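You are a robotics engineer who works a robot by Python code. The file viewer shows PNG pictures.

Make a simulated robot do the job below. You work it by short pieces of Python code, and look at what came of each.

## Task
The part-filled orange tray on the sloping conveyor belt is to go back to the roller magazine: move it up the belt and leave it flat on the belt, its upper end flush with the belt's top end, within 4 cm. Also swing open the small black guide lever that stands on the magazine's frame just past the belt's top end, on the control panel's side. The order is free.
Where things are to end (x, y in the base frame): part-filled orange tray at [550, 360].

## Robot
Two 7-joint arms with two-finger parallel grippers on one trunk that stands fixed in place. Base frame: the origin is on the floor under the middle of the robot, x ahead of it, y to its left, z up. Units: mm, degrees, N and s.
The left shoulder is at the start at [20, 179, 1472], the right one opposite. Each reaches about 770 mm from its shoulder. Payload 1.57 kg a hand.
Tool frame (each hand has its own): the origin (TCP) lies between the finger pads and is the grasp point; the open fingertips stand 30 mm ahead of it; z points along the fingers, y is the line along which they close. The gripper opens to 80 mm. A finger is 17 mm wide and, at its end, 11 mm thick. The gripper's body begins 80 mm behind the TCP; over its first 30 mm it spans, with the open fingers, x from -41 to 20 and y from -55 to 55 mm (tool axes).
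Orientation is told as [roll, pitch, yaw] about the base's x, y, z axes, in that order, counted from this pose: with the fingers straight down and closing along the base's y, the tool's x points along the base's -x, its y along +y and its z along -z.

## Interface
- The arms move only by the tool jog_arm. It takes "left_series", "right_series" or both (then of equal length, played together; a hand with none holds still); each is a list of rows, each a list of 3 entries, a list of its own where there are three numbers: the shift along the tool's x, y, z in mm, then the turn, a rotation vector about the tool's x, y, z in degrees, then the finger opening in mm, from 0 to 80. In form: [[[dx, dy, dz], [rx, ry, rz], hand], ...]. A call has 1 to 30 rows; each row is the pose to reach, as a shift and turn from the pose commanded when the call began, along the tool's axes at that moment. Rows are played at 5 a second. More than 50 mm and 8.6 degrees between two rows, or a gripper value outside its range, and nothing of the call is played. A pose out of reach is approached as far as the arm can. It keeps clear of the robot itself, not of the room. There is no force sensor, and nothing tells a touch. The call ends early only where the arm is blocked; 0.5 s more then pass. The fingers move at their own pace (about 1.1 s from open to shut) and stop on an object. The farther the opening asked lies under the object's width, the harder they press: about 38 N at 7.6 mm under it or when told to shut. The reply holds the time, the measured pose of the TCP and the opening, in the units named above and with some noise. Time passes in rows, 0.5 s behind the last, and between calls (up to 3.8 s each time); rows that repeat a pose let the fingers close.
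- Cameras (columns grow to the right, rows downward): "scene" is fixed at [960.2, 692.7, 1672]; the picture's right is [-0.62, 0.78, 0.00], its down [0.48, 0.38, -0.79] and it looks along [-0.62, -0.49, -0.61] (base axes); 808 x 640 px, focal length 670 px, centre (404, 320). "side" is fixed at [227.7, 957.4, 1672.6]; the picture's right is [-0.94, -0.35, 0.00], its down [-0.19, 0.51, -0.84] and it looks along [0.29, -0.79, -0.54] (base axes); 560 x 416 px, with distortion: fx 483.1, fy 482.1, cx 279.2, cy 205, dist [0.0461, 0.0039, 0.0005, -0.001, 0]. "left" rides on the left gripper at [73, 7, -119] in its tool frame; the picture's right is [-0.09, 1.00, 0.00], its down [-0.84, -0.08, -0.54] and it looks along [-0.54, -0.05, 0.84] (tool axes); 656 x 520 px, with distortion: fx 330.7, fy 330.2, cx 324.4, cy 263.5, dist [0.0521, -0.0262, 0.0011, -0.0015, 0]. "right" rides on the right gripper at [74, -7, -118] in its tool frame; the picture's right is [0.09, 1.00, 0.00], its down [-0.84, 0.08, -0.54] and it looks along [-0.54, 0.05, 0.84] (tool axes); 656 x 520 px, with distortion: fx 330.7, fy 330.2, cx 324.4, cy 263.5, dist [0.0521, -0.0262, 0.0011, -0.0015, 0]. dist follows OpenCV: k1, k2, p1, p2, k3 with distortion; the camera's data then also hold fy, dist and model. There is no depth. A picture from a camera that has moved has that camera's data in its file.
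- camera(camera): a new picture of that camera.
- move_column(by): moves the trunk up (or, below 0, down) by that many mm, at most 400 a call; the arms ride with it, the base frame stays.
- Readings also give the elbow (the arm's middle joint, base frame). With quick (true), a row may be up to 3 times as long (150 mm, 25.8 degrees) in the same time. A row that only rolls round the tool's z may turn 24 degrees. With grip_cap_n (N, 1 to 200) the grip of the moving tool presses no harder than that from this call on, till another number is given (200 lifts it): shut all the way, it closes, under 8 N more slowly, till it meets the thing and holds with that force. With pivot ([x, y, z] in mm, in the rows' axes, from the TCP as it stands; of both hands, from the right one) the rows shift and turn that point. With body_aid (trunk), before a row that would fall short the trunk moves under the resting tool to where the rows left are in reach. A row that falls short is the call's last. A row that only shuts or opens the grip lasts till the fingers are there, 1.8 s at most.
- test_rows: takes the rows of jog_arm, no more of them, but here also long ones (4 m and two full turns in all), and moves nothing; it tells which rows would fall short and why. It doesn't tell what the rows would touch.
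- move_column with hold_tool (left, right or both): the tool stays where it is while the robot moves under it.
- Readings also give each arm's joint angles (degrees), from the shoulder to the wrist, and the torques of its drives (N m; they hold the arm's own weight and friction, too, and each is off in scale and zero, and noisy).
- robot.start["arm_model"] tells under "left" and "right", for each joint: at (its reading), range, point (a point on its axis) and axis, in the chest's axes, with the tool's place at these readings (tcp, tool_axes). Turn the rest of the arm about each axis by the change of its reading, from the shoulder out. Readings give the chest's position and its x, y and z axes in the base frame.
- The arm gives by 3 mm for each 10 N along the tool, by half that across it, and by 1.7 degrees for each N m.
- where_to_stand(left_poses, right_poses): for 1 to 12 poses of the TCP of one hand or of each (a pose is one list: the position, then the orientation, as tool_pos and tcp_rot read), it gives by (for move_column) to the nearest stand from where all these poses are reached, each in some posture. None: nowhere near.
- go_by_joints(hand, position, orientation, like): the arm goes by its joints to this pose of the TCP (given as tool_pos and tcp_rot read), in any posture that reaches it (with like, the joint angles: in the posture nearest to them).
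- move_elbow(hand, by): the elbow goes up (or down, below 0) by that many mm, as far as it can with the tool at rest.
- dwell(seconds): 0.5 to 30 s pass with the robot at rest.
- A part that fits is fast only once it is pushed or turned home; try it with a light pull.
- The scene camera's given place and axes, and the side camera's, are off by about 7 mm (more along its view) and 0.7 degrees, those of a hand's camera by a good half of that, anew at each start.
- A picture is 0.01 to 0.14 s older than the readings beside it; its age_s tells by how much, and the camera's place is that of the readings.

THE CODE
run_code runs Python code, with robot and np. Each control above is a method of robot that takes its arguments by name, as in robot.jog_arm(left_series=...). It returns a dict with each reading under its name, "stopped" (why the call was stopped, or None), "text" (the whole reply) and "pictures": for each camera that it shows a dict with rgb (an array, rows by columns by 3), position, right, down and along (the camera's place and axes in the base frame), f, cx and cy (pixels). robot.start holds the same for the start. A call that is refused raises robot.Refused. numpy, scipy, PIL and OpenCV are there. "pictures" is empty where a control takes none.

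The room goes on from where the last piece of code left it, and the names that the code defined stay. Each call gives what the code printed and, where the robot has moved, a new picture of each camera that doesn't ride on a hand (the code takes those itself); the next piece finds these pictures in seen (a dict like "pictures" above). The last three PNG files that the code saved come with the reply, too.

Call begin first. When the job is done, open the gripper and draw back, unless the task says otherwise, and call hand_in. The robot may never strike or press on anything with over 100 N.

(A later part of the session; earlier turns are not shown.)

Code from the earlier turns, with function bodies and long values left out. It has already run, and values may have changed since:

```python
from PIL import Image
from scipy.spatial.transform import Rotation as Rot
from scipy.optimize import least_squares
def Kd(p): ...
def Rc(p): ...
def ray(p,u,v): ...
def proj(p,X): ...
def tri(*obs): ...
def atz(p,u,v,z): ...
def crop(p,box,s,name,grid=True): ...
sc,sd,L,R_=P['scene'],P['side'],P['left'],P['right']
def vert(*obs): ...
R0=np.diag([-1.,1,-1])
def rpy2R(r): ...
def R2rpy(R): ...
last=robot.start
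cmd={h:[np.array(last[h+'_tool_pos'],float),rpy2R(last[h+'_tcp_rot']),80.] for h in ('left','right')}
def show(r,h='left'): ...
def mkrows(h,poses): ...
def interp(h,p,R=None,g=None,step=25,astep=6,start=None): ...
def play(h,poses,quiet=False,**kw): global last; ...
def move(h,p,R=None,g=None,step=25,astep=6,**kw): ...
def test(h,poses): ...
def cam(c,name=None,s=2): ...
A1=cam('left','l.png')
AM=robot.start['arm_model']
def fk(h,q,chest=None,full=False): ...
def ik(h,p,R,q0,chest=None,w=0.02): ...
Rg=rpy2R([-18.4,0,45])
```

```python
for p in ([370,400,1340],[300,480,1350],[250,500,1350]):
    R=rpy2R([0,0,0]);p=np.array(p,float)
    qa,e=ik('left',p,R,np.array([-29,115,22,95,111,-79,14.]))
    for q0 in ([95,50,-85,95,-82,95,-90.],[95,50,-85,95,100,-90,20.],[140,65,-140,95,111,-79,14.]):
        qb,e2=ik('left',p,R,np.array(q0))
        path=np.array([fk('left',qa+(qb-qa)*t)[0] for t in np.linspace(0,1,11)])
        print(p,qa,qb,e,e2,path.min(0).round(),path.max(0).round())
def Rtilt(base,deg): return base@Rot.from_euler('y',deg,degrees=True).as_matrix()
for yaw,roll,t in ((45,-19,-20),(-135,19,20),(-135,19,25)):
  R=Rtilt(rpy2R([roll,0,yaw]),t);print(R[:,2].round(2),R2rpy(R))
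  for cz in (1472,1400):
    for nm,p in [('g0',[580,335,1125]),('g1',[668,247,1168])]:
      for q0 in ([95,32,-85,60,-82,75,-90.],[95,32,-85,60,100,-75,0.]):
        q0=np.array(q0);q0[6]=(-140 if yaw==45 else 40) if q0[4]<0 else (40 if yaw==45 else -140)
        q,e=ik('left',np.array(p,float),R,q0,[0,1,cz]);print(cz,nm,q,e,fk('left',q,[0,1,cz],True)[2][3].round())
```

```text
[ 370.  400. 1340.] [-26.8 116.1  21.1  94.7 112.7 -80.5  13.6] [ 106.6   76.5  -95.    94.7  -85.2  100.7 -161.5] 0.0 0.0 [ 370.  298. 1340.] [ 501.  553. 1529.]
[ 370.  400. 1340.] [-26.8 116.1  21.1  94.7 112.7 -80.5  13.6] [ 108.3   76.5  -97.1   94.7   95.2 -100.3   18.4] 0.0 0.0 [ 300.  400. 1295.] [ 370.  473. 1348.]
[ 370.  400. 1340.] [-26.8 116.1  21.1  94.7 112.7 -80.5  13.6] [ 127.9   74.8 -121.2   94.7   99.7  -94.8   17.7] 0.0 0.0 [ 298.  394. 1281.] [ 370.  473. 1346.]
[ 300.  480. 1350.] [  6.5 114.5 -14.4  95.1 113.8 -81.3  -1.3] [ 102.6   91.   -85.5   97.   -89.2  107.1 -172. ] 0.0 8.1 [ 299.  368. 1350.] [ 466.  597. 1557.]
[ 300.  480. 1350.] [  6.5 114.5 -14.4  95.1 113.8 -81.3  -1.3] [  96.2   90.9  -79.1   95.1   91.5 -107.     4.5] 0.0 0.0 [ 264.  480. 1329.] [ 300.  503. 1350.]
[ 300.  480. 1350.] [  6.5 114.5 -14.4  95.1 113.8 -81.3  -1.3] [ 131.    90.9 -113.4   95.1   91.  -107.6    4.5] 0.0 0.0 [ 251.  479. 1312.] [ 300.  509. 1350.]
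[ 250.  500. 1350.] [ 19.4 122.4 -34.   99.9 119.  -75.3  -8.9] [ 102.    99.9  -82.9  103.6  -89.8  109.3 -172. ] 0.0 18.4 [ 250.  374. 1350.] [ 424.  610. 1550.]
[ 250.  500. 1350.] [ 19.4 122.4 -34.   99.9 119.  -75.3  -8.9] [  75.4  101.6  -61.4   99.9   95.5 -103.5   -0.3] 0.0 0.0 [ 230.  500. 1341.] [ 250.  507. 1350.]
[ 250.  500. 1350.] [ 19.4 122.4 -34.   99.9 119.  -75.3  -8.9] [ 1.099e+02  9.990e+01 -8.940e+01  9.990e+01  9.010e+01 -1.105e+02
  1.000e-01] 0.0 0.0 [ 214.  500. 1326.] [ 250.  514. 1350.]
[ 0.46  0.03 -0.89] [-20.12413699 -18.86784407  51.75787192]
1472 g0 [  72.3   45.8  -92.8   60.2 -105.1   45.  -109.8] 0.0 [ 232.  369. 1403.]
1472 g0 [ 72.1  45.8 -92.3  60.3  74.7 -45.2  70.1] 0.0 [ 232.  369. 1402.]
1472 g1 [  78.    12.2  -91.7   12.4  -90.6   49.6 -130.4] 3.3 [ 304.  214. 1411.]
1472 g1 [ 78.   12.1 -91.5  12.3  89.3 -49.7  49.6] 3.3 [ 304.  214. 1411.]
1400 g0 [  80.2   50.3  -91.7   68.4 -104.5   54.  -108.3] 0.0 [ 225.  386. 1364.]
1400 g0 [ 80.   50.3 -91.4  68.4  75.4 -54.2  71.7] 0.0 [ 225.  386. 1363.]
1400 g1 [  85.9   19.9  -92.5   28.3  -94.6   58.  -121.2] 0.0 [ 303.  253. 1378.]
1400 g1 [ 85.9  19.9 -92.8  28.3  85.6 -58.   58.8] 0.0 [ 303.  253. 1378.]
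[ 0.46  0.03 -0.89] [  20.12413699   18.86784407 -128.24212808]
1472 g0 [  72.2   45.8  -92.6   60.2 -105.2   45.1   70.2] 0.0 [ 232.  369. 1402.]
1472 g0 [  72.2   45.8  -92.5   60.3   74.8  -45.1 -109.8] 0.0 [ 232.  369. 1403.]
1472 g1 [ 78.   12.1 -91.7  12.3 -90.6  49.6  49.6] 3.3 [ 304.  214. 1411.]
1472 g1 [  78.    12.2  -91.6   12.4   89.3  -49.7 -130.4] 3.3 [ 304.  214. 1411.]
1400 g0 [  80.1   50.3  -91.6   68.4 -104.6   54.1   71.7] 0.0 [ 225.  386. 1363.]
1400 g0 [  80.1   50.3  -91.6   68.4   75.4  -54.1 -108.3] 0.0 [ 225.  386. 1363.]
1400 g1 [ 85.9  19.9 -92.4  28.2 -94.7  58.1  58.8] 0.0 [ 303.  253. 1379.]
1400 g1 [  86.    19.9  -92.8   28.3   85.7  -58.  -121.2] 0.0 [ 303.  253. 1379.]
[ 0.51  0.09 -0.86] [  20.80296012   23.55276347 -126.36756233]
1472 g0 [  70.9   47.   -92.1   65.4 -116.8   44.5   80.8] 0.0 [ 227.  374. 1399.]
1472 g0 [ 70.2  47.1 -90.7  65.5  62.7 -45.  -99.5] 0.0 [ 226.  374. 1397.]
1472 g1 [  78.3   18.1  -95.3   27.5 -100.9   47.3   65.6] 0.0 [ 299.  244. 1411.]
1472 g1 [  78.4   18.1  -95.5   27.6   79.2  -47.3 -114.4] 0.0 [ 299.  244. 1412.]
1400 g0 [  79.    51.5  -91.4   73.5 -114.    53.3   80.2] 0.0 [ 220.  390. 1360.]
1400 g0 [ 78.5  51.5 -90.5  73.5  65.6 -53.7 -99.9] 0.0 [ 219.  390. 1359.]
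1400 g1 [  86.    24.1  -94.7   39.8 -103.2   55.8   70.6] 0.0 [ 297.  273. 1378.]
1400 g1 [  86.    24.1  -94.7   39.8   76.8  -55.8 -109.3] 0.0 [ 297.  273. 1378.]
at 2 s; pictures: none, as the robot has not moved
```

```python
np.set_printoptions(suppress=True,precision=2)
move('left',[370,400,1340],rpy2R([0,0,0]))
move('left',[300,480,1360],rpy2R([0,0,0]))
qb,e=ik('left',np.array([300,480,1360.]),rpy2R([0,0,0]),np.array([105,91,-88,95,91,-107,4.5]));print(qb,e)
def gbj(h,p,R,like=None):
    global last
    kw={} if like is None else {'like':[float(x) for x in like]}
    last=robot.go_by_joints(hand=h,position=[float(x) for x in p],orientation=[float(x) for x in R2rpy(R)],**kw)
    cmd[h]=[np.array(p,float),R,cmd[h][2]];show(last,h)
gbj('left',[300,480,1360],rpy2R([0,0,0]),qb)
```

```text
t 4.2 stopped None pos [369.9, 398.3, 1339.8] rot [0.2, -0.1, 0.0] gap 80.3 
  q [-33.2, 110.7, 32.9, 95.3, 106.8, -86.5, 16.1] tq [6.21, 8.11, 4.99, -0.75, 0.15, 0.11, 0.02] elbow [104.2, 447.4, 1556.0] chest [-0.7, -0.1, 1471.7]
t 5.7 stopped None pos [300.3, 480.3, 1359.8] rot [0.1, 0.0, 0.1] gap 80.3 
  q [-13.0, 89.3, 32.8, 94.6, 90.9, -109.8, 4.6] tq [3.83, 10.95, 4.78, 1.08, 0.14, 0.19, 0.02] elbow [48.5, 473.0, 1477.8] chest [-0.9, -0.0, 1471.7]
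[ 105.1   90.2  -85.8   94.2   91.4 -109.2    4.2] 0.0
t 9.8 stopped None pos [300.1, 480.6, 1359.7] rot [0.2, 0.1, 0.1] gap 80.3 
  q [-12.9, 89.4, 32.7, 94.5, 90.8, -109.9, 4.6] tq [3.96, 10.69, 4.97, 0.92, 0.06, 0.1, -0.03] elbow [48.5, 473.0, 1477.8] chest [-0.9, -0.1, 1471.7]
at 10 s; pictures: scene, side
```

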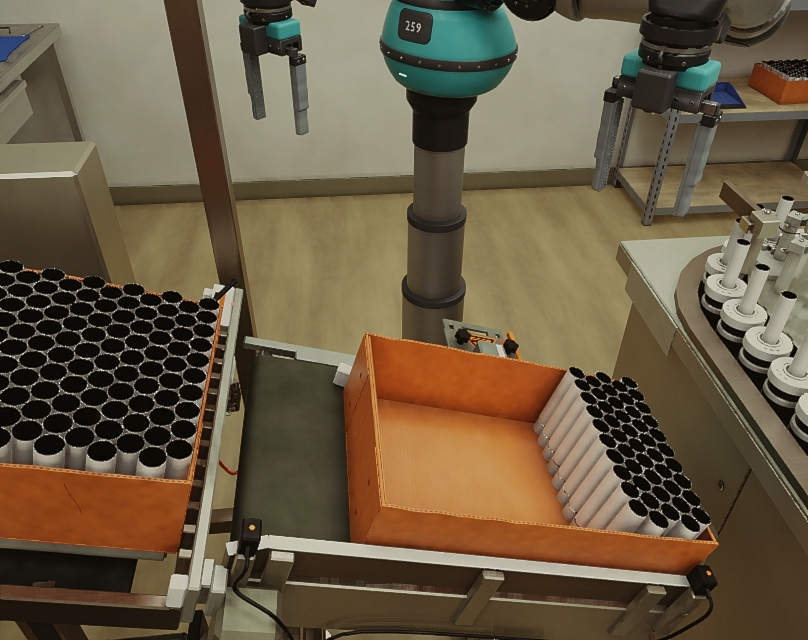

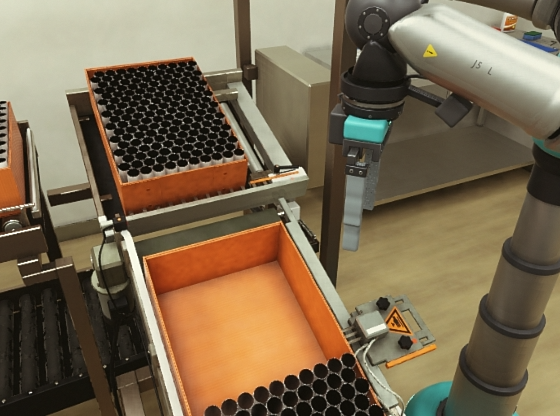

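```python
qb,e=ik('left',np.array([410,380,1340.]),rpy2R([0,0,0]),np.array([108,68,-97,90,95,-98,20.]));print(qb,e)
qa=np.array(last['left_joint angles'])
print(np.array([fk('left',qa+(qb-qa)*t)[0] for t in np.linspace(0,1,6)]).round())
gbj('left',[410,380,1340],rpy2R([0,0,0]),qb)
```

```text
[ 112.2   67.6 -104.7   86.7   98.   -96.3   18.5] 0.0
[[ 299.  480. 1360.]
 [ 309.  464. 1326.]
 [ 335.  431. 1302.]
 [ 367.  395. 1297.]
 [ 394.  373. 1310.]
 [ 410.  380. 1340.]]
t 14.4 stopped None pos [410.6, 380.1, 1339.7] rot [-0.2, -0.1, 0.0] gap 80.3 
  q [109.0, 68.1, -100.5, 87.0, 96.8, -97.4, 18.7] tq [7.81, -2.87, 5.41, 0.76, -0.02, 0.2, -0.03] elbow [148.6, 438.9, 1513.7] chest [-0.3, -1.0, 1471.8]
at 14 s; pictures: scene, side
```

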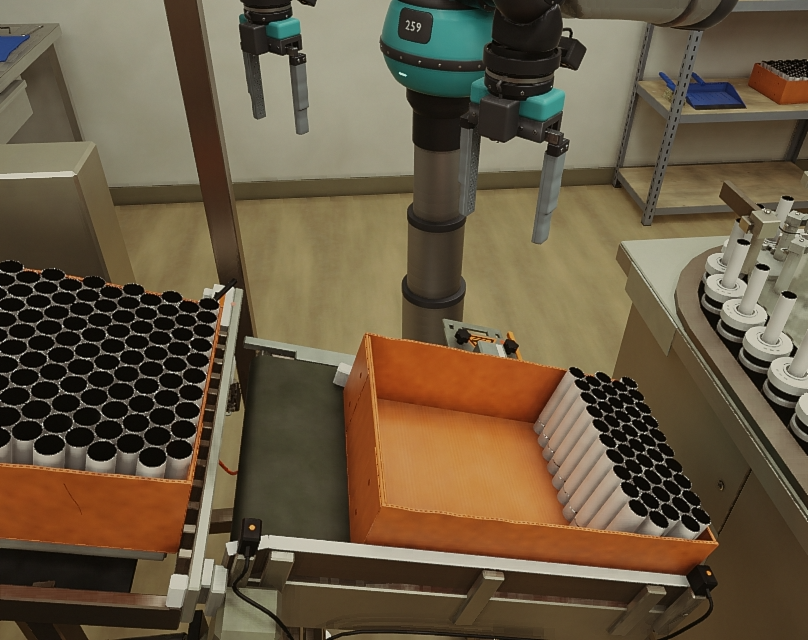

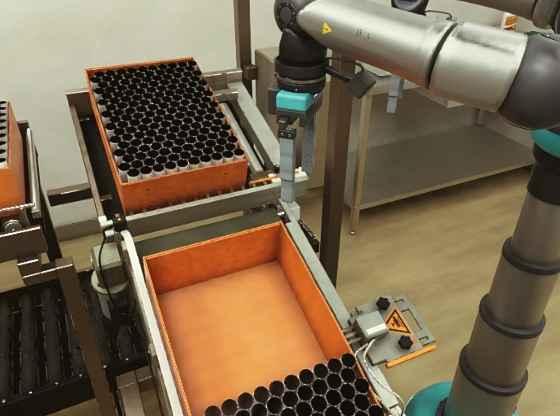

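```python
last=robot.move_column(by=-50);show(last);show(last,'right')
for h in ('left','right'): cmd[h][0]=cmd[h][0]+[0,0,-50]
ps=interp('left',[520,200,1280],rpy2R([0,0,-60]));test('left',ps)
play('left',ps)
B1=cam('left','l1.png')
move('left',[545,125,1250],rpy2R([0,0,-90]))
B2=cam('left','l2.png')
```

```text
t 15.6 stopped None pos [409.2, 379.2, 1290.9] rot [-0.2, -0.1, 0.0] gap 80.3 
  q [108.5, 68.2, -99.7, 87.0, 96.5, -97.6, 18.7] tq [7.81, -2.77, 4.92, 0.73, 0.04, 0.19, -0.02] elbow [149.8, 441.7, 1458.2] chest [-0.6, -0.7, 1424.0]
t 15.6 stopped None pos [335.7, -47.5, 1269.1] rot [0.0, 0.0, 0.0] gap 80.1 
  q [95.5, 32.3, -85.0, 115.8, -82.3, 95.1, -96.0] tq [7.46, 0.11, 6.97, -0.41, -0.05, -0.1, -0.01] elbow [280.7, -312.0, 1450.1] chest [-0.6, -0.7, 1424.0]
every row is in reach
t 18.2 stopped None pos [520.3, 201.2, 1282.1] rot [0.2, 0.1, -60.0] gap 80.3 
  q [100.8, 33.1, -95.6, 64.4, 97.8, -94.2, -28.8] tq [12.43, -0.84, 4.67, 0.45, 0.14, 0.18, -0.09] elbow [277.0, 315.3, 1468.9] chest [-0.6, 1.1, 1422.9]
t 19.7 stopped None pos [545.1, 122.5, 1250.3] rot [-0.3, 0.0, -90.2] gap 80.3 
  q [97.1, 18.1, -96.3, 50.8, 98.0, -91.4, -57.9] tq [13.92, -0.04, 3.76, 0.49, -0.01, 0.2, 0.01] elbow [303.7, 243.5, 1449.8] chest [-0.4, -0.3, 1418.8]
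at 20 s; pictures: scene, side, l1.png, l2.png
```

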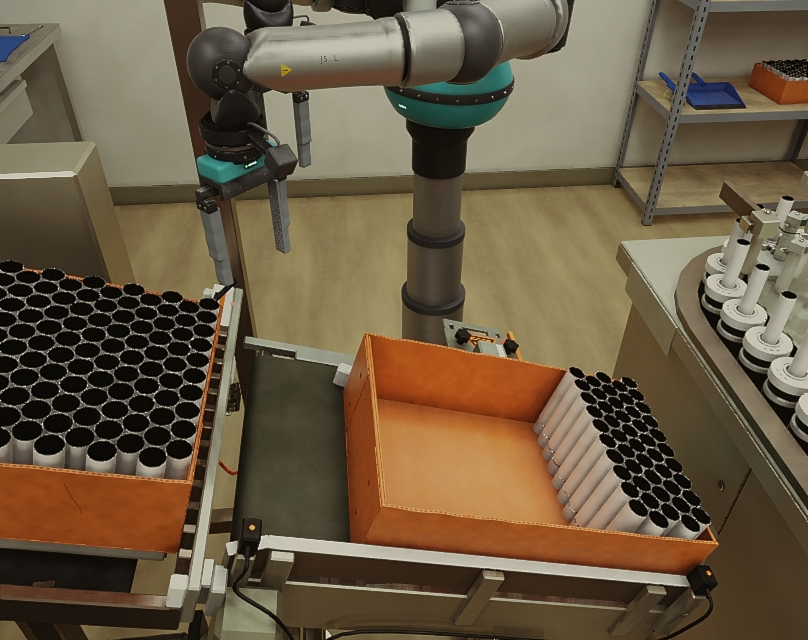

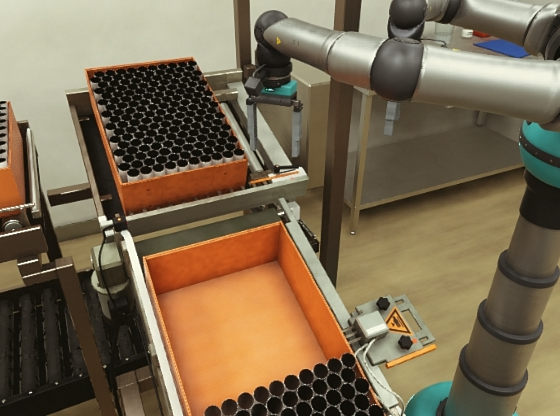

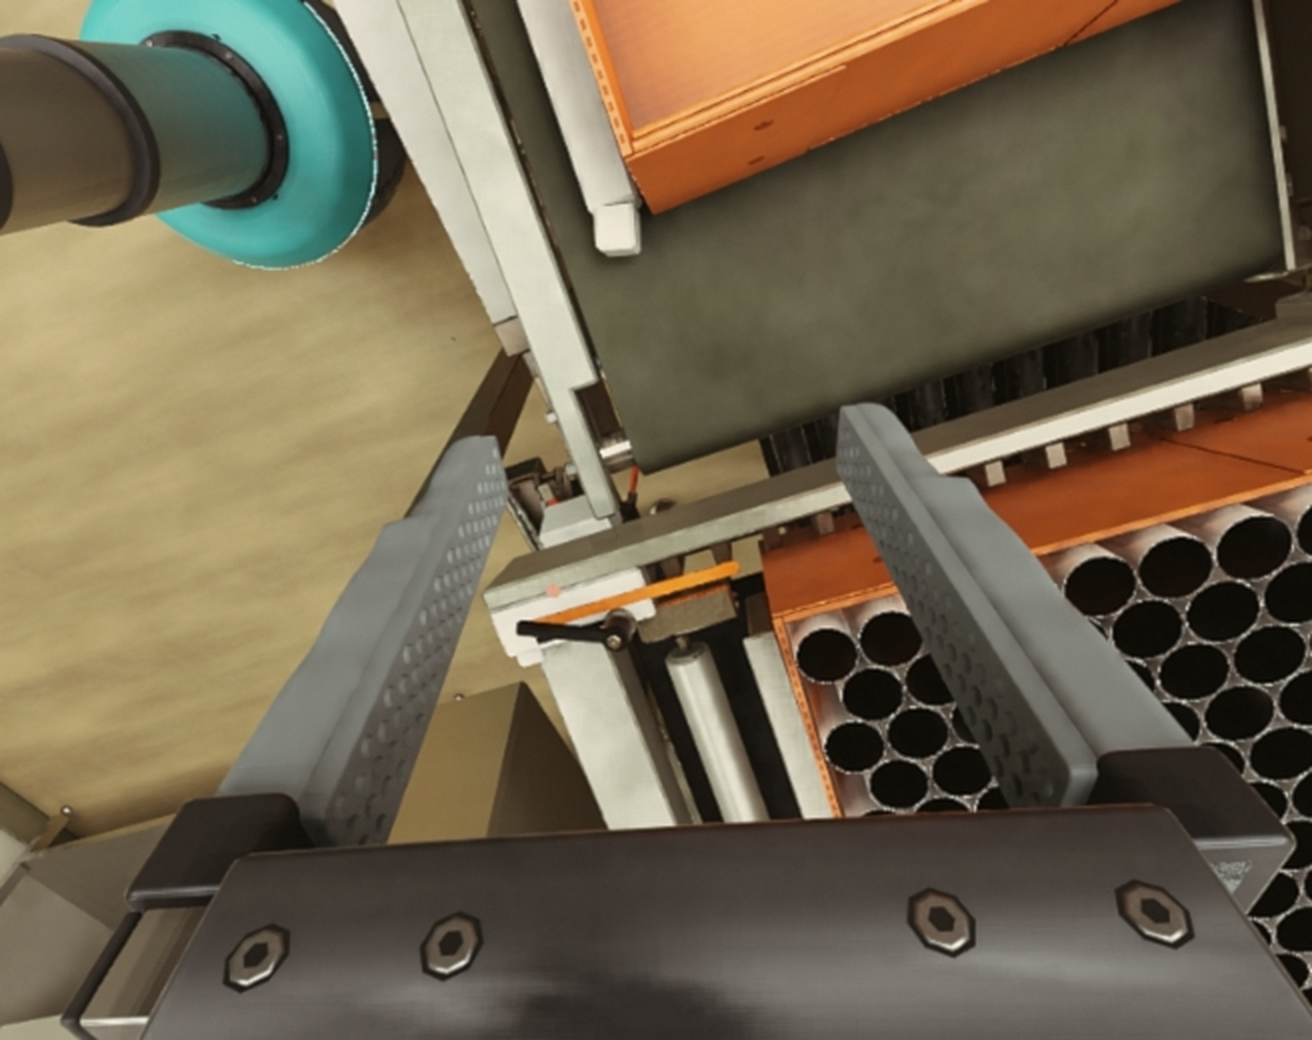

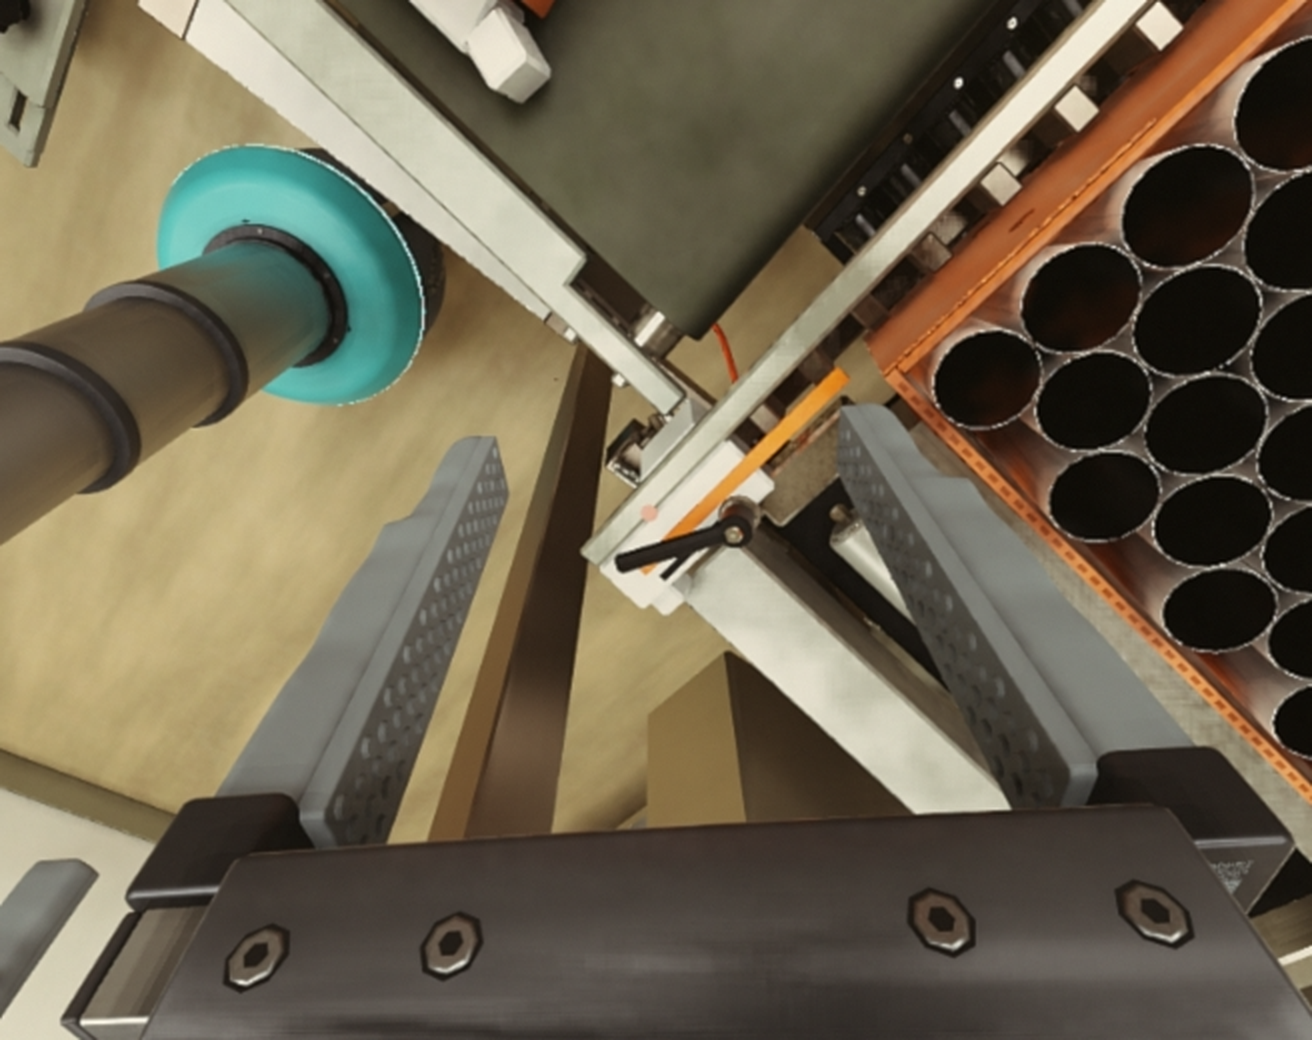

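```python
crop(B2,(285,215,405,315),9,'l2.png');crop(B1,(235,265,355,345),9,'l1.png');crop(seen['side'],(235,145,315,200),12,'s.png')
print('hub',tri((B1,615/2-.25,641/2-.25),(B2,735/2-.25,535/2-.25),(L,50.5,337.2),(R_,388.3,344.7)))
print('tip',tri((B1,518/2,628/2),(B2,618/2,564/2),(L,19.5,309.3),(R_,388,315.5)))
print('dot',tri((B1,553/2-.25,591/2-.25),(B2,649/2-.25,513/2-.25),(L,48.5,299.7),(R_,385.5,307)))
print('orange end',tri((B1,738/2,567/2),(B2,844/2,374/2),(L,121.5,344.8),(R_,417.8,357.5)))
print('full tray corner',tri((B1,775/2,620/2),(B2,886/2,376/2),(A1,57/2,195/2)))
print('belt corner',tri((B1,643/2,474/2),(B2,697/2,339/2)))
print('side rail end',tri((B1,617/2,514/2),(B2,683/2,397/2),(L,103,291)))
print('side rail notch',tri((B1,597/2,381/2),(B2,585/2,260/2),(L,143,255)))
print('frame corner',tri((B1,484/2,594/2),(B2,581/2,548/2),(L,18,276.5)))
```

```text
hub (array([ 566.9,   48.2, 1147.2]), [3.9, 4.0, 2.9, 7.8])
tip (array([ 519.2,   38. , 1148.2]), [4.4, 3.5, 2.2, 8.2])
dot (array([ 531.9,   42.4, 1116.9]), [4.3, 3.7, 2.3, 7.8])
orange end (array([ 612.4,  102.2, 1123.2]), [4.7, 3.9, 1.9, 8.1])
full tray corner (array([ 608.2,  125.6, 1194. ]), [2.8, 1.3, 3.4])
belt corner (array([ 562.4,  100.9, 1065.6]), [1.3, 1.3])
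side rail end (array([ 554.8,   76. , 1075.9]), [1.9, 2.4, 2.1])
side rail notch (array([ 515.7,  136.2, 1052.9]), [1.7, 1.8, 2.1])
frame corner (array([ 500.7,   16.3, 1109. ]), [2.4, 3.3, 2.5])
at 20 s; pictures: l2.png, l1.png, s.png
```

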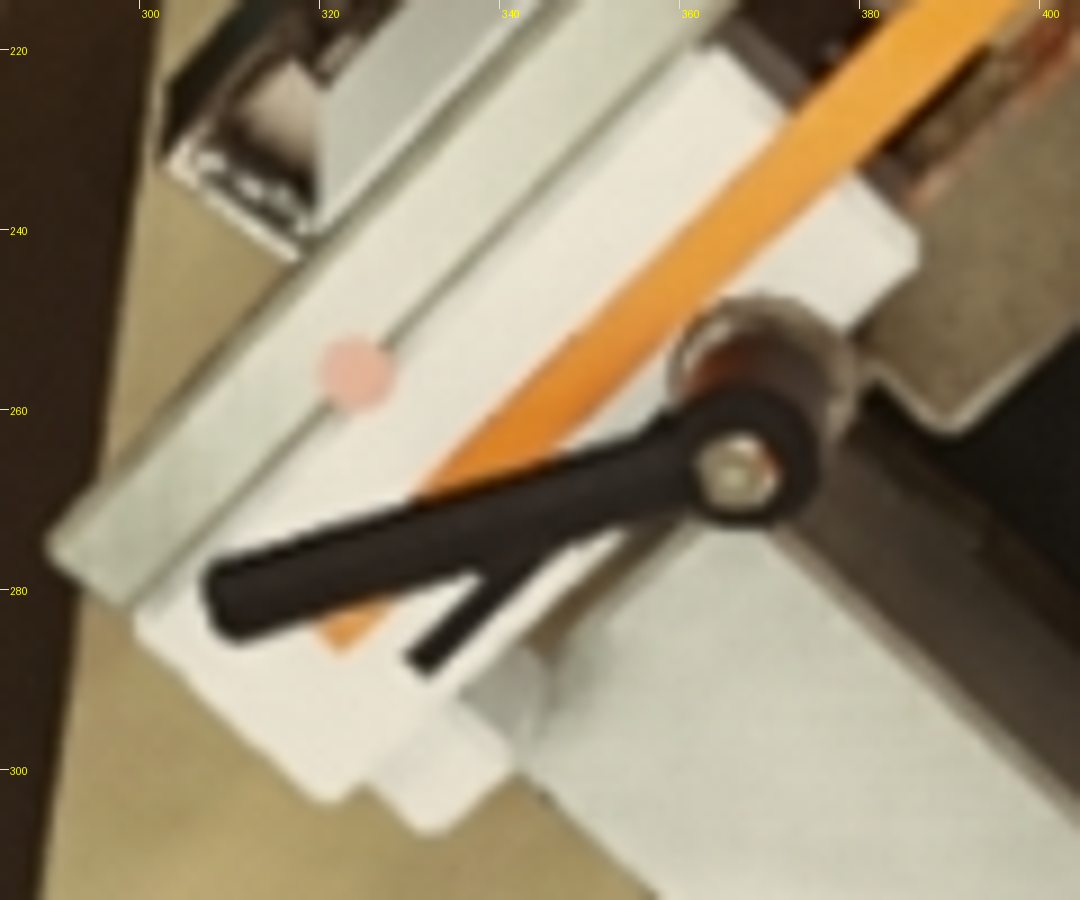

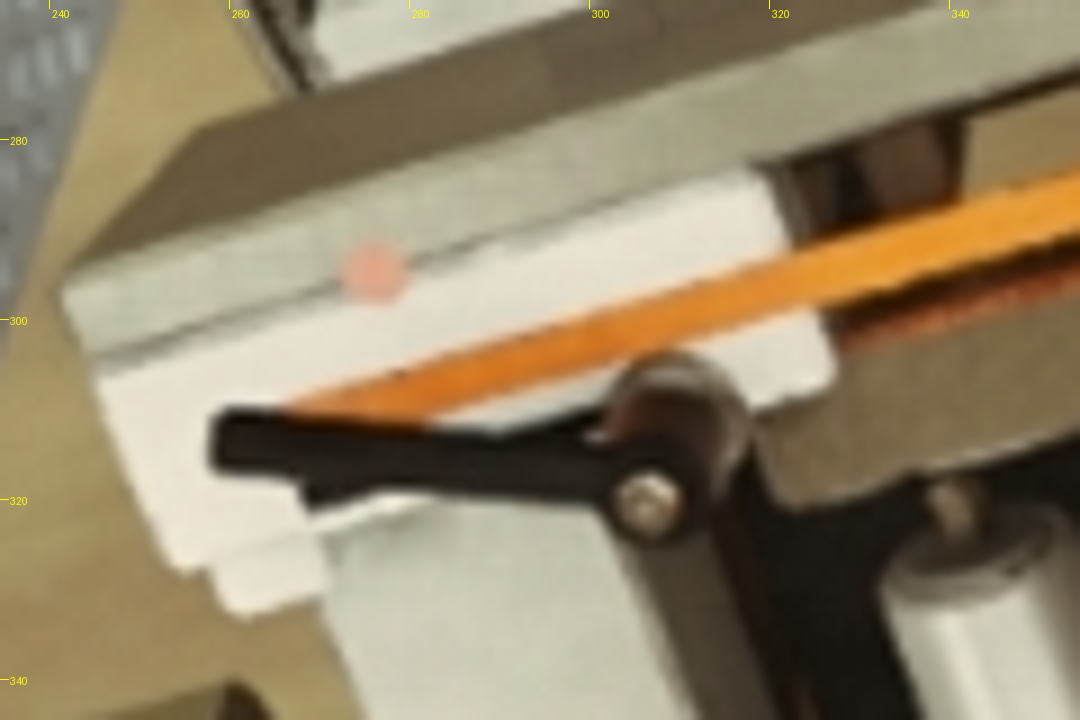

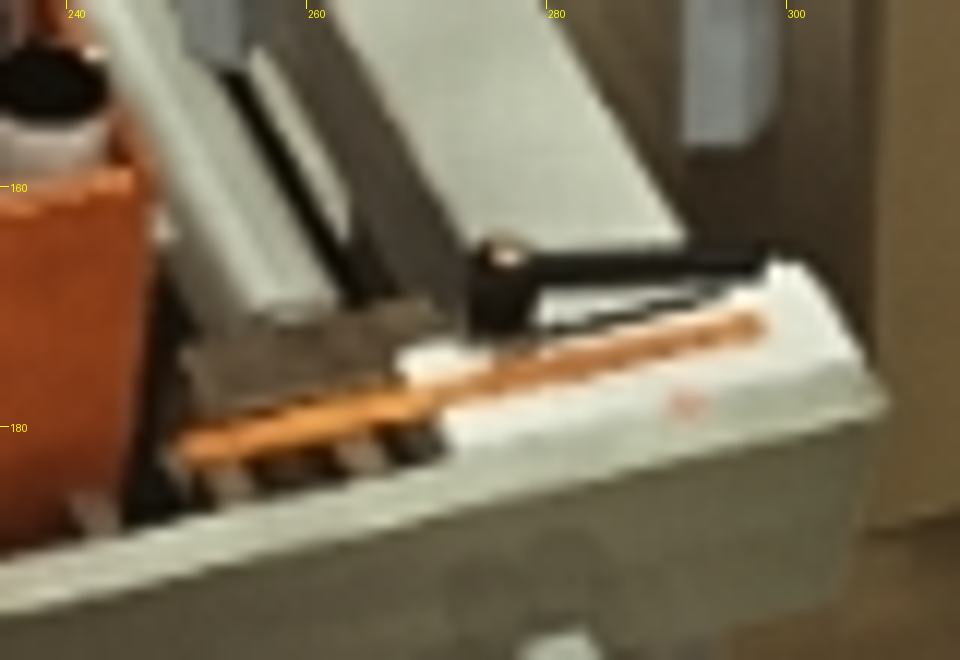

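```python
move('left',[530,50,1250],rpy2R([0,0,-90]))
B3=cam('left')
move('left',[520,75,1250],rpy2R([0,0,-20]))
B4=cam('left','l3.png')
for nm,p in (('l1.png',B3),('l2.png',B4)):
    u,v=proj(p,[548,48,1135])[0].astype(int);print(u,v)
    crop(p,(u-65,v-55,u+65,v+55),8,nm)
```

```text
t 20.9 stopped None pos [530.0, 50.0, 1250.9] rot [-0.3, 0.1, -90.1] gap 80.3 
  q [96.6, 10.6, -95.6, 52.0, 97.9, -90.8, -48.9] tq [13.5, -0.61, 3.97, 0.15, 0.07, 0.09, -0.04] elbow [309.2, 204.3, 1458.6] chest [0.2, 0.6, 1423.5]
t 23.8 stopped None pos [520.4, 74.8, 1250.1] rot [0.2, -0.1, -19.7] gap 80.3 
  q [97.7, 17.3, -96.8, 61.0, 98.5, -89.6, 23.5] tq [13.57, -0.33, 4.46, 0.07, 0.09, 0.02, -0.06] elbow [303.7, 239.7, 1453.5] chest [-0.6, 0.2, 1421.7]
352 172
309 218
at 24 s; pictures: scene, side, l3.png, l1.png, l2.png
```

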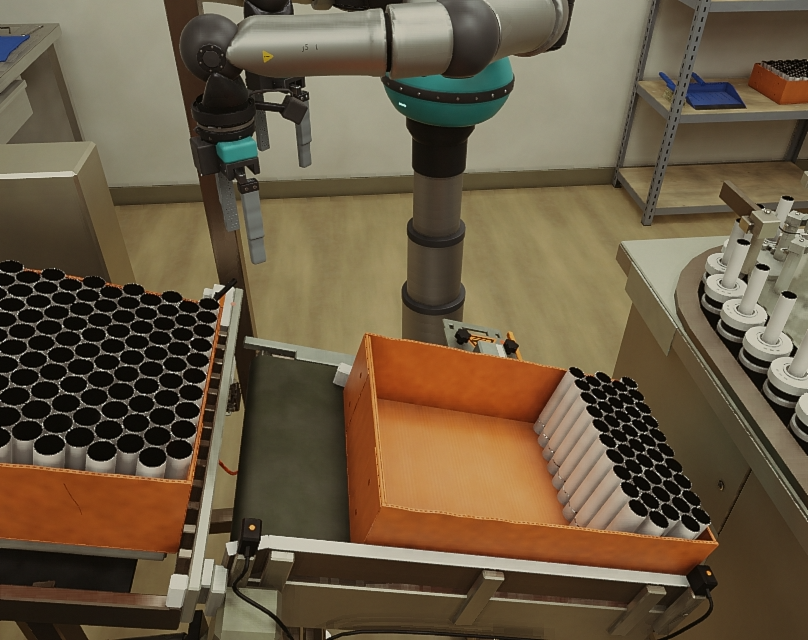

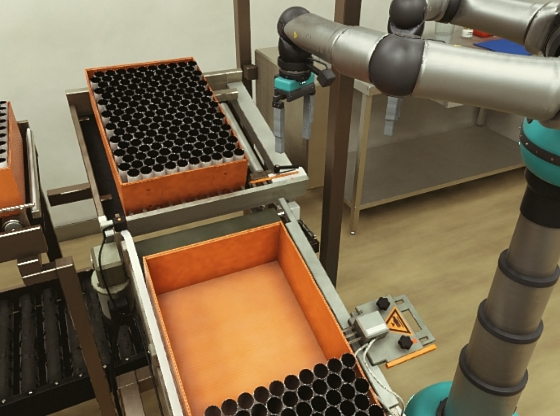

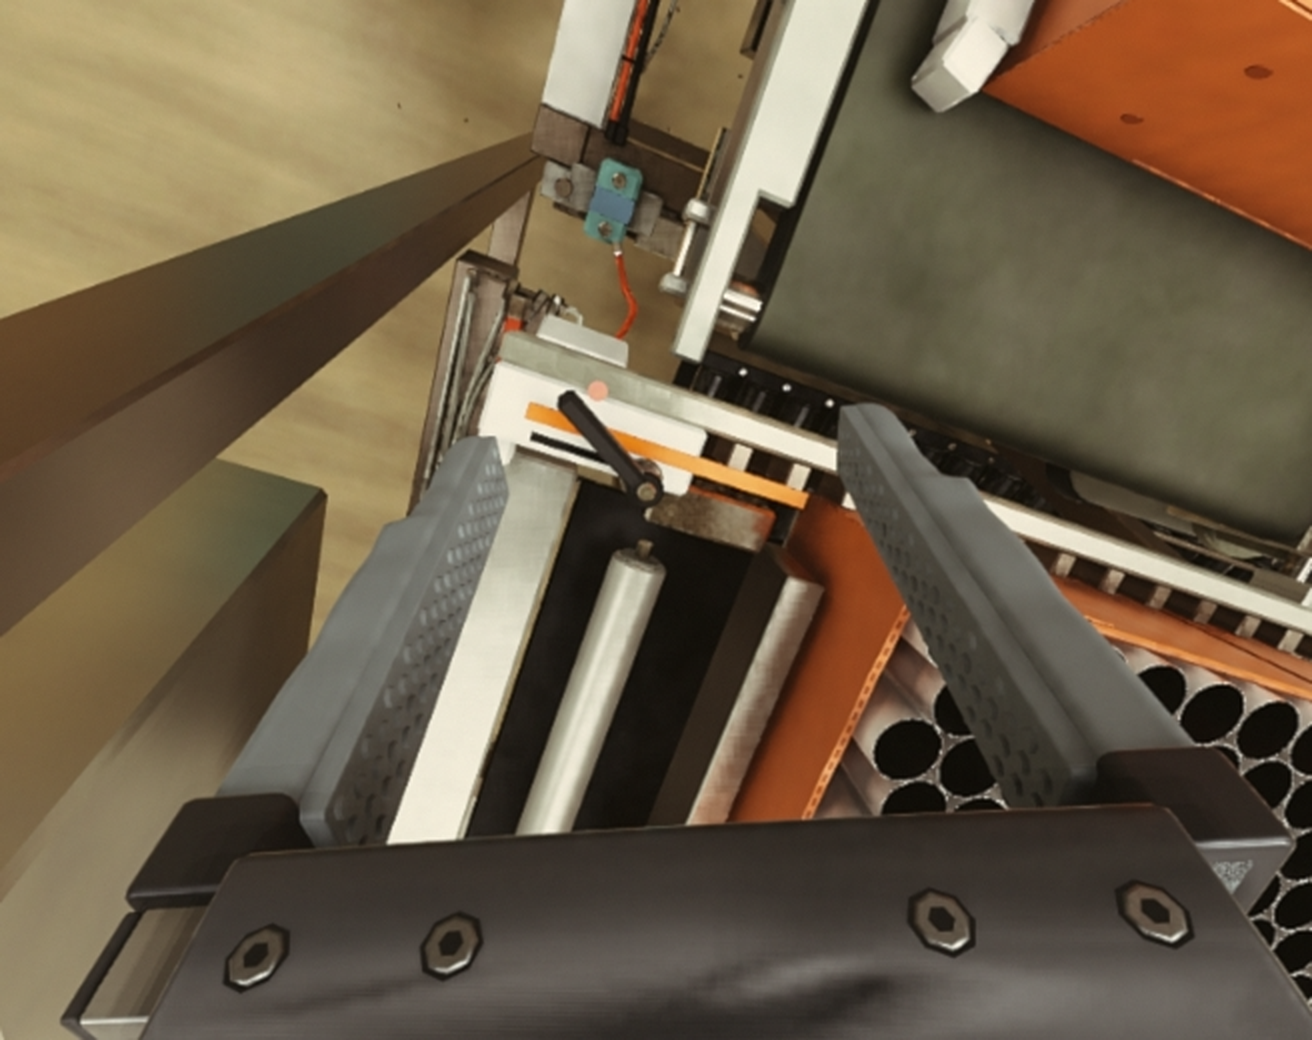

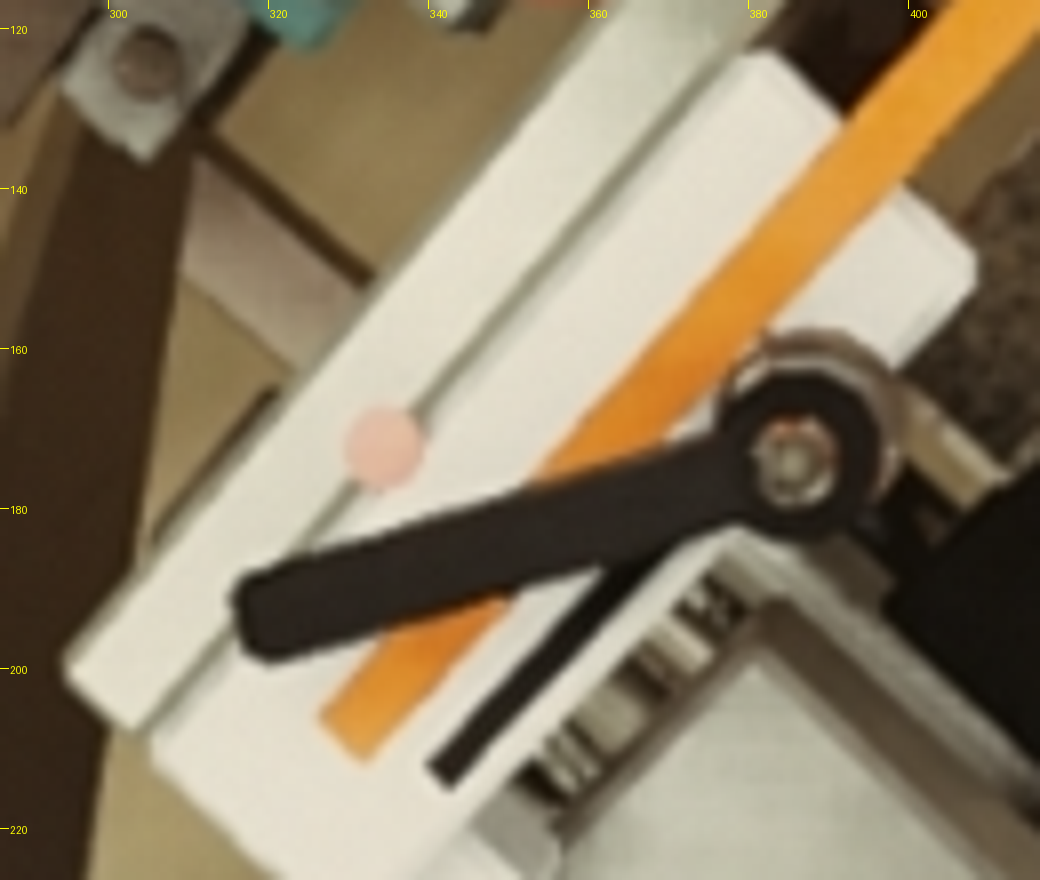

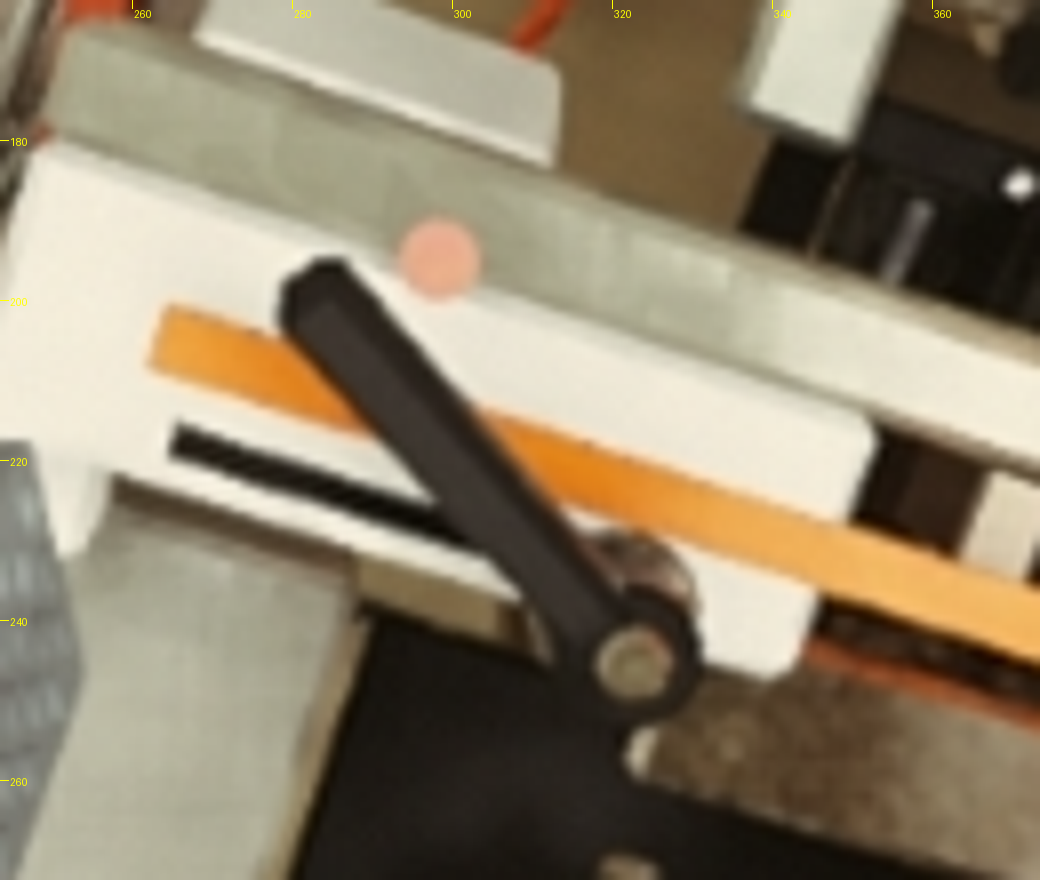

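```python
V={'L':(L,'left'),'A1':(A1,'left'),'B1':(B1,'left'),'B2':(B2,'left'),'B3':(B3,'left'),'B4':(B4,'left'),'R':(R_,'right'),'sc':(sc,'scene'),'sd':(sd,'side')}
c3=lambda x,y:(287+x/8-.5,117+y/8-.5)
c4=lambda x,y:(244+x/8-.5,163+y/8-.5)
c2=lambda x,y:(285+x/9-.5,215+y/9-.5)
c1=lambda x,y:(235+x/9-.5,265+y/9-.5)
cL=lambda x,y:(x/7-.5,240+y/7-.5)
cR=lambda x,y:(320+x/8-.5,260+y/8-.5)
cs=lambda x,y:(235+x/12-.5,145+y/12-.5)
h2=lambda x,y:(x/2-.5,y/2-.5)
h3=lambda x,y:(x/3-.5,y/3-.5)
O={'hub':{'B1':c1(647,500),'B2':c2(736,471),'B3':c3(793,460),'B4':c4(635,661),'L':cL(357,685),'R':cR(551,682),'sd':cs(507,250)},
'dot':{'B1':c1(375,272),'B2':c2(357,373),'B3':c3(384,448),'B4':c4(440,258),'L':cL(345,421),'R':cR(528,380),'sd':cs(686,404),'sc':h2(466,608)},
'tip':{'B1':c1(212,443),'B2':c2(212,610),'B3':c3(240,622),'B4':c4(305,287),'L':cL(132,490),'R':cR(549,452),'sd':cs(770,256),'sc':h2(470,560)},
'slot':{'B2':c2(414,668),'B3':c3(436,779),'B4':c4(172,440),'R':cR(338,414)},
'oend':{'B1':h2(738,567),'B2':h2(844,374),'B4':h2(807,499),'L':cL(857,738),'R':cR(788,786),'sd':cs(180,452)},
'frame':{'B1':c1(60,292),'B2':c2(45,545),'B3':c3(60,662),'L':cL(130,260),'R':cR(424,172),'sd':cs(886,402)},
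'notch':{'B1':h2(597,381),'B2':h2(585,260),'B4':h2(793,207),'L':cL(1003,110),'sc':h2(594,707)},
'railend':{'B1':h2(617,514),'B2':h2(683,397),'B4':h2(701,362),'L':cL(725,361),'R':cR(700,346),'sc':h2(490,686)},
'ntop':{'A1':h2(613,129),'R':h2(1155,610),'sc':h2(733,667),'sd':h3(846,665),'B1':h2(626,159)},
'ftop':{'A1':h2(668,655),'L':h2(741,738),'R':h2(1277,823),'sc':h2(763,1012),'sd':h3(429,771)},
'nbot':{'A1':h2(556,127),'R':h2(1027,556),'B1':h2(653,214),'B2':h2(541,18),'B4':h2(983,91)},
'flow':{'sc':h2(1437,1087),'L':h2(1159,254)},
'full':{'B1':h2(775,620),'B2':h2(886,376),'A1':h2(57,195),'sd':h3(742,478)},
'fullfar':{'sc':h2(385,966),'sd':h3(362,553),'A1':h2(298,665)},
}
def adj(p,x):
    q=dict(p);Rm=Rot.from_rotvec(np.radians(x[3:6])).as_matrix()@Rc(p)
    q['position']=np.array(p['position'])+Rc(p).T@x[:3];q['right'],q['down'],q['along']=Rm;return q
def BA():
    global CAL,PT
    cams=['left','right','scene','side'];vs=[k for k in V if V[k][1]=='left'];ks=list(O)
    X0=np.array([tri(*[(V[v][0],*uv) for v,uv in O[k].items()])[0] for k in ks])
    def unpack(x): return {c:x[6*i:6*i+6] for i,c in enumerate(cams)},{v:x[24+6*i:30+6*i] for i,v in enumerate(vs)},x[24+6*len(vs):].reshape(-1,3)
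    def f(x):
        C,D,X=unpack(x);r=[]
        for c in cams: r+=list(C[c]/(np.array([2.5,2.5,3,.35,.35,.35]) if c in('left','right') else np.array([5,5,8,.6,.6,.6])))
        for v in vs: r+=list(D[v]/np.array([.6,.6,.6,.1,.1,.1]))
        W={v:adj(V[v][0],C[V[v][1]]+D.get(v,0)) for v in V}
        for k,Xk in zip(ks,X):
            for v,uv in O[k].items(): r+=list((proj(W[v],Xk)[0]-uv)/.7)
        return np.array(r)
    s=least_squares(f,np.r_[np.zeros(24+6*len(vs)),X0.ravel()],loss='soft_l1')
    CAL,D,X=unpack(s.x);PT=dict(zip(ks,X));print('rms',np.sqrt(np.mean(s.fun**2)),CAL)
    for k in ks: print(k,PT[k],'a,b',((PT[k][0]-PT[k][1])/2**.5).round(1),((PT[k][0]+PT[k][1])/2**.5).round(1))
BA()
```

```text
rms 2.3819688619276356 {'left': array([-5.18, -0.05,  1.5 ,  0.07, -0.47,  0.1 ]), 'right': array([-1.59,  1.87,  1.78,  0.68,  0.53,  0.22]), 'scene': array([ -3.  , -18.49, -11.18,   1.48,   0.04,  -0.05]), 'side': array([-2.82,  2.11,  0.66,  0.23, -0.39,  0.35])}
hub [ 566.58   47.2  1147.05] a,b 367.3 434.0
dot [ 532.21   41.73 1116.81] a,b 346.8 405.8
tip [ 518.7    37.58 1149.45] a,b 340.2 393.3
slot [ 535.23   10.77 1125.03] a,b 370.8 386.1
oend [ 612.1   101.63 1122.94] a,b 361.0 504.7
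frame [ 497.92   20.58 1112.35] a,b 337.5 366.6
notch [ 512.63  139.73 1061.44] a,b 263.7 461.3
railend [ 551.24   80.69 1080.82] a,b 332.7 446.8
ntop [ 484.63  245.88 1141.35] a,b 168.8 516.5
ftop [ 669.19  431.53 1142.48] a,b 168.0 778.3
nbot [ 507.22  223.23 1049.38] a,b 200.8 516.5
flow [ 406.03  700.82 1016.85] a,b -208.5 782.7
full [ 603.48  128.61 1198.12] a,b 335.8 517.7
fullfar [ 783.75  271.22 1165.7 ] a,b 362.4 746.0
at 24 s; pictures: none, as the robot has not moved
```

```python
del O['fullfar']
BA()
def res():
    for k in O: print(k,{v:(proj(adj(V[v][0],CAL[V[v][1]]),PT[k])[0]-uv).round(1).tolist() for v,uv in O[k].items()})
res()
tp=np.array(last['left_tool_pos']);tR=rpy2R(last['left_tcp_rot'])
for pp in (B4,adj(B4,CAL['left'])):
    print([ (proj(pp,tp+tR@np.array([sx,sy,30.]))[0]*2+.5).round().tolist() for sx,sy in ((8.5,-40),(-8.5,-40),(8.5,40),(-8.5,40))])
```

```text
rms 0.9503887657752114 {'left': array([-5.11,  0.2 ,  1.08,  0.1 , -0.41,  0.04]), 'right': array([-1.61,  2.01,  1.49,  0.7 ,  0.5 ,  0.16]), 'scene': array([-1.05, -1.88, -5.12,  0.24,  0.23,  0.69]), 'side': array([-0.49,  1.94, -4.09,  0.2 , -0.25,  0.04])}
hub [ 566.36   47.19 1147.9 ] a,b 367.1 433.8
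dot [ 532.05   41.73 1117.59] a,b 346.7 405.7
tip [ 518.58   37.52 1150.06] a,b 340.2 393.2
slot [ 535.     10.81 1125.83] a,b 370.7 385.9
oend [ 611.88  101.54 1123.88] a,b 360.9 504.5
frame [ 497.74   20.63 1113.14] a,b 337.4 366.5
notch [ 512.51  139.75 1062.4 ] a,b 263.6 461.2
railend [ 550.95   80.77 1081.82] a,b 332.5 446.7
ntop [ 484.66  245.76 1142.33] a,b 168.9 516.5
ftop [ 669.69  431.8  1143.15] a,b 168.2 778.9
nbot [ 507.27  223.09 1050.27] a,b 200.9 516.4
flow [ 404.91  695.09 1024.97] a,b -205.2 777.8
full [ 603.19  128.6  1199.2 ] a,b 335.6 517.5
hub {'B1': [0.3, -2.5], 'B2': [-0.5, 0.4], 'B3': [0.2, 1.7], 'B4': [0.1, 0.0], 'L': [1.1, -0.3], 'R': [-0.1, -0.1], 'sd': [0.2, -0.1]}
dot {'B1': [0.3, -2.7], 'B2': [-0.4, 0.5], 'B3': [0.2, 1.6], 'B4': [-0.1, -0.0], 'L': [0.7, -0.1], 'R': [0.0, 0.1], 'sd': [0.1, 0.1], 'sc': [0.4, 0.4]}
tip {'B1': [0.4, -2.9], 'B2': [-0.4, 0.6], 'B3': [0.7, 2.2], 'B4': [-0.2, -0.7], 'L': [1.1, -0.7], 'R': [0.2, 0.6], 'sd': [-0.5, 0.2], 'sc': [0.5, -0.3]}
slot {'B2': [-0.5, 0.6], 'B3': [0.4, 1.2], 'B4': [-0.1, -0.3], 'R': [-0.4, 0.1]}
oend {'B1': [0.3, -3.4], 'B2': [-0.5, -0.4], 'B4': [-0.4, 0.8], 'L': [0.1, 0.3], 'R': [0.3, -0.3], 'sd': [0.1, -0.1]}
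frame {'B1': [-0.6, -3.8], 'B2': [-0.0, 0.7], 'B3': [0.7, 2.1], 'L': [1.1, -0.5], 'R': [0.7, 0.8], 'sd': [0.3, 0.3]}
notch {'B1': [-0.5, -2.5], 'B2': [-1.0, -0.5], 'B4': [0.2, -0.6], 'L': [0.3, 1.3], 'sc': [-0.6, 3.3]}
railend {'B1': [0.1, -3.4], 'B2': [-0.5, 0.1], 'B4': [-0.3, 0.1], 'L': [1.0, 0.3], 'R': [0.1, -0.3], 'sc': [-0.1, -0.6]}
ntop {'A1': [-0.1, 0.7], 'R': [-0.1, -0.4], 'sc': [-1.2, -0.3], 'sd': [-0.7, -0.3], 'B1': [-0.6, -4.5]}
ftop {'A1': [-0.4, -0.4], 'L': [-0.0, 0.1], 'R': [0.0, 1.4], 'sc': [0.2, 0.0], 'sd': [-0.0, 0.6]}
nbot {'A1': [-0.5, 0.8], 'R': [-2.3, -5.6], 'B1': [0.2, -2.1], 'B2': [-1.2, -0.2], 'B4': [1.3, -1.2]}
flow {'sc': [0.2, -0.0], 'L': [0.0, 0.5]}
full {'B1': [0.3, -3.5], 'B2': [0.1, 0.0], 'A1': [0.7, -0.8], 'sd': [0.4, -0.7]}
[[489.0, 433.0], [504.0, 493.0], [819.0, 406.0], [816.0, 469.0]]
[[505.0, 431.0], [518.0, 491.0], [837.0, 403.0], [832.0, 467.0]]
at 24 s; pictures: none, as the robot has not moved
```

```python
def C(p,c='left'): return adj(p,CAL[c])
for nm,p,uvs in (('B4',B4,[(0,320),(0,475),(0,635)]),('B2',B2,[(430,840),(465,838),(552,833)])):
    print(nm,[ (ray(C(p),u/2,v/2)[0][:2].round(),np.degrees(np.arctan2(*ray(C(p),u/2,v/2)[1][1::-1])).round(1)) for u,v in uvs])
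print('post',vert((C(B4),0,480/2),(C(B2),491/2,836/2),(C(R_,'right'),597/2,750/2)))
hub=np.array([566.4,47.2]);th0=np.degrees(np.arctan2(37.5-47.2,518.6-566.4))%360;print(th0)
def lev(th,z,r=36): return np.array([hub[0]+r*np.cos(np.radians(th)),hub[1]+r*np.sin(np.radians(th)),z]),rpy2R([0,0,th-360])
move('left',[525,75,1250],rpy2R([0,0,-95]),g=30,astep=8)
move('left',*lev(th0,1230),astep=8)
last=robot.dwell(seconds=1);show(last)
D1=cam('left','l1.png')
print(proj(C(D1),[PT['hub'],PT['tip'],PT['dot']])*2+.5)
```

```text
B4 [(array([451.,  99.]), np.float64(-97.8)), (array([451.,  99.]), np.float64(-87.8)), (array([451.,  99.]), np.float64(-79.1))]
B2 [(array([547., 195.]), np.float64(-114.4)), (array([547., 195.]), np.float64(-111.6)), (array([547., 195.]), np.float64(-104.1))]
post [457.78 -58.7 ]
191.47119881800077
t 26.1 stopped None pos [525.0, 74.9, 1249.2] rot [-0.1, -0.1, -94.9] gap 30.0 
  q [96.8, 16.2, -94.9, 58.2, 97.3, -90.9, -53.1] tq [13.07, -0.65, 4.49, 0.53, -0.04, 0.14, -0.07] elbow [307.0, 232.4, 1451.5] chest [0.0, -0.8, 1418.6]
t 28.5 stopped None pos [530.6, 40.1, 1229.4] rot [-0.2, 0.1, -168.6] gap 30.0 
  q [92.4, 9.0, -91.7, 50.8, 92.5, -90.6, -126.8] tq [13.62, -0.35, 3.87, 1.0, 0.02, 0.21, 0.02] elbow [313.8, 198.8, 1435.1] chest [1.3, 0.5, 1425.1]
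t 29.5 stopped None pos [530.5, 40.3, 1229.3] rot [-0.1, 0.1, -168.4] gap 30.0 
  q [92.4, 9.1, -91.7, 50.9, 92.5, -90.6, -126.6] tq [14.03, -0.06, 3.92, 0.67, 0.04, 0.13, -0.01] elbow [313.8, 198.8, 1435.1] chest [1.3, 0.7, 1425.1]
[[651.18 256.32]
 [663.69 418.68]
 [654.74 344.76]]
at 30 s; pictures: scene, side, l1.png
```

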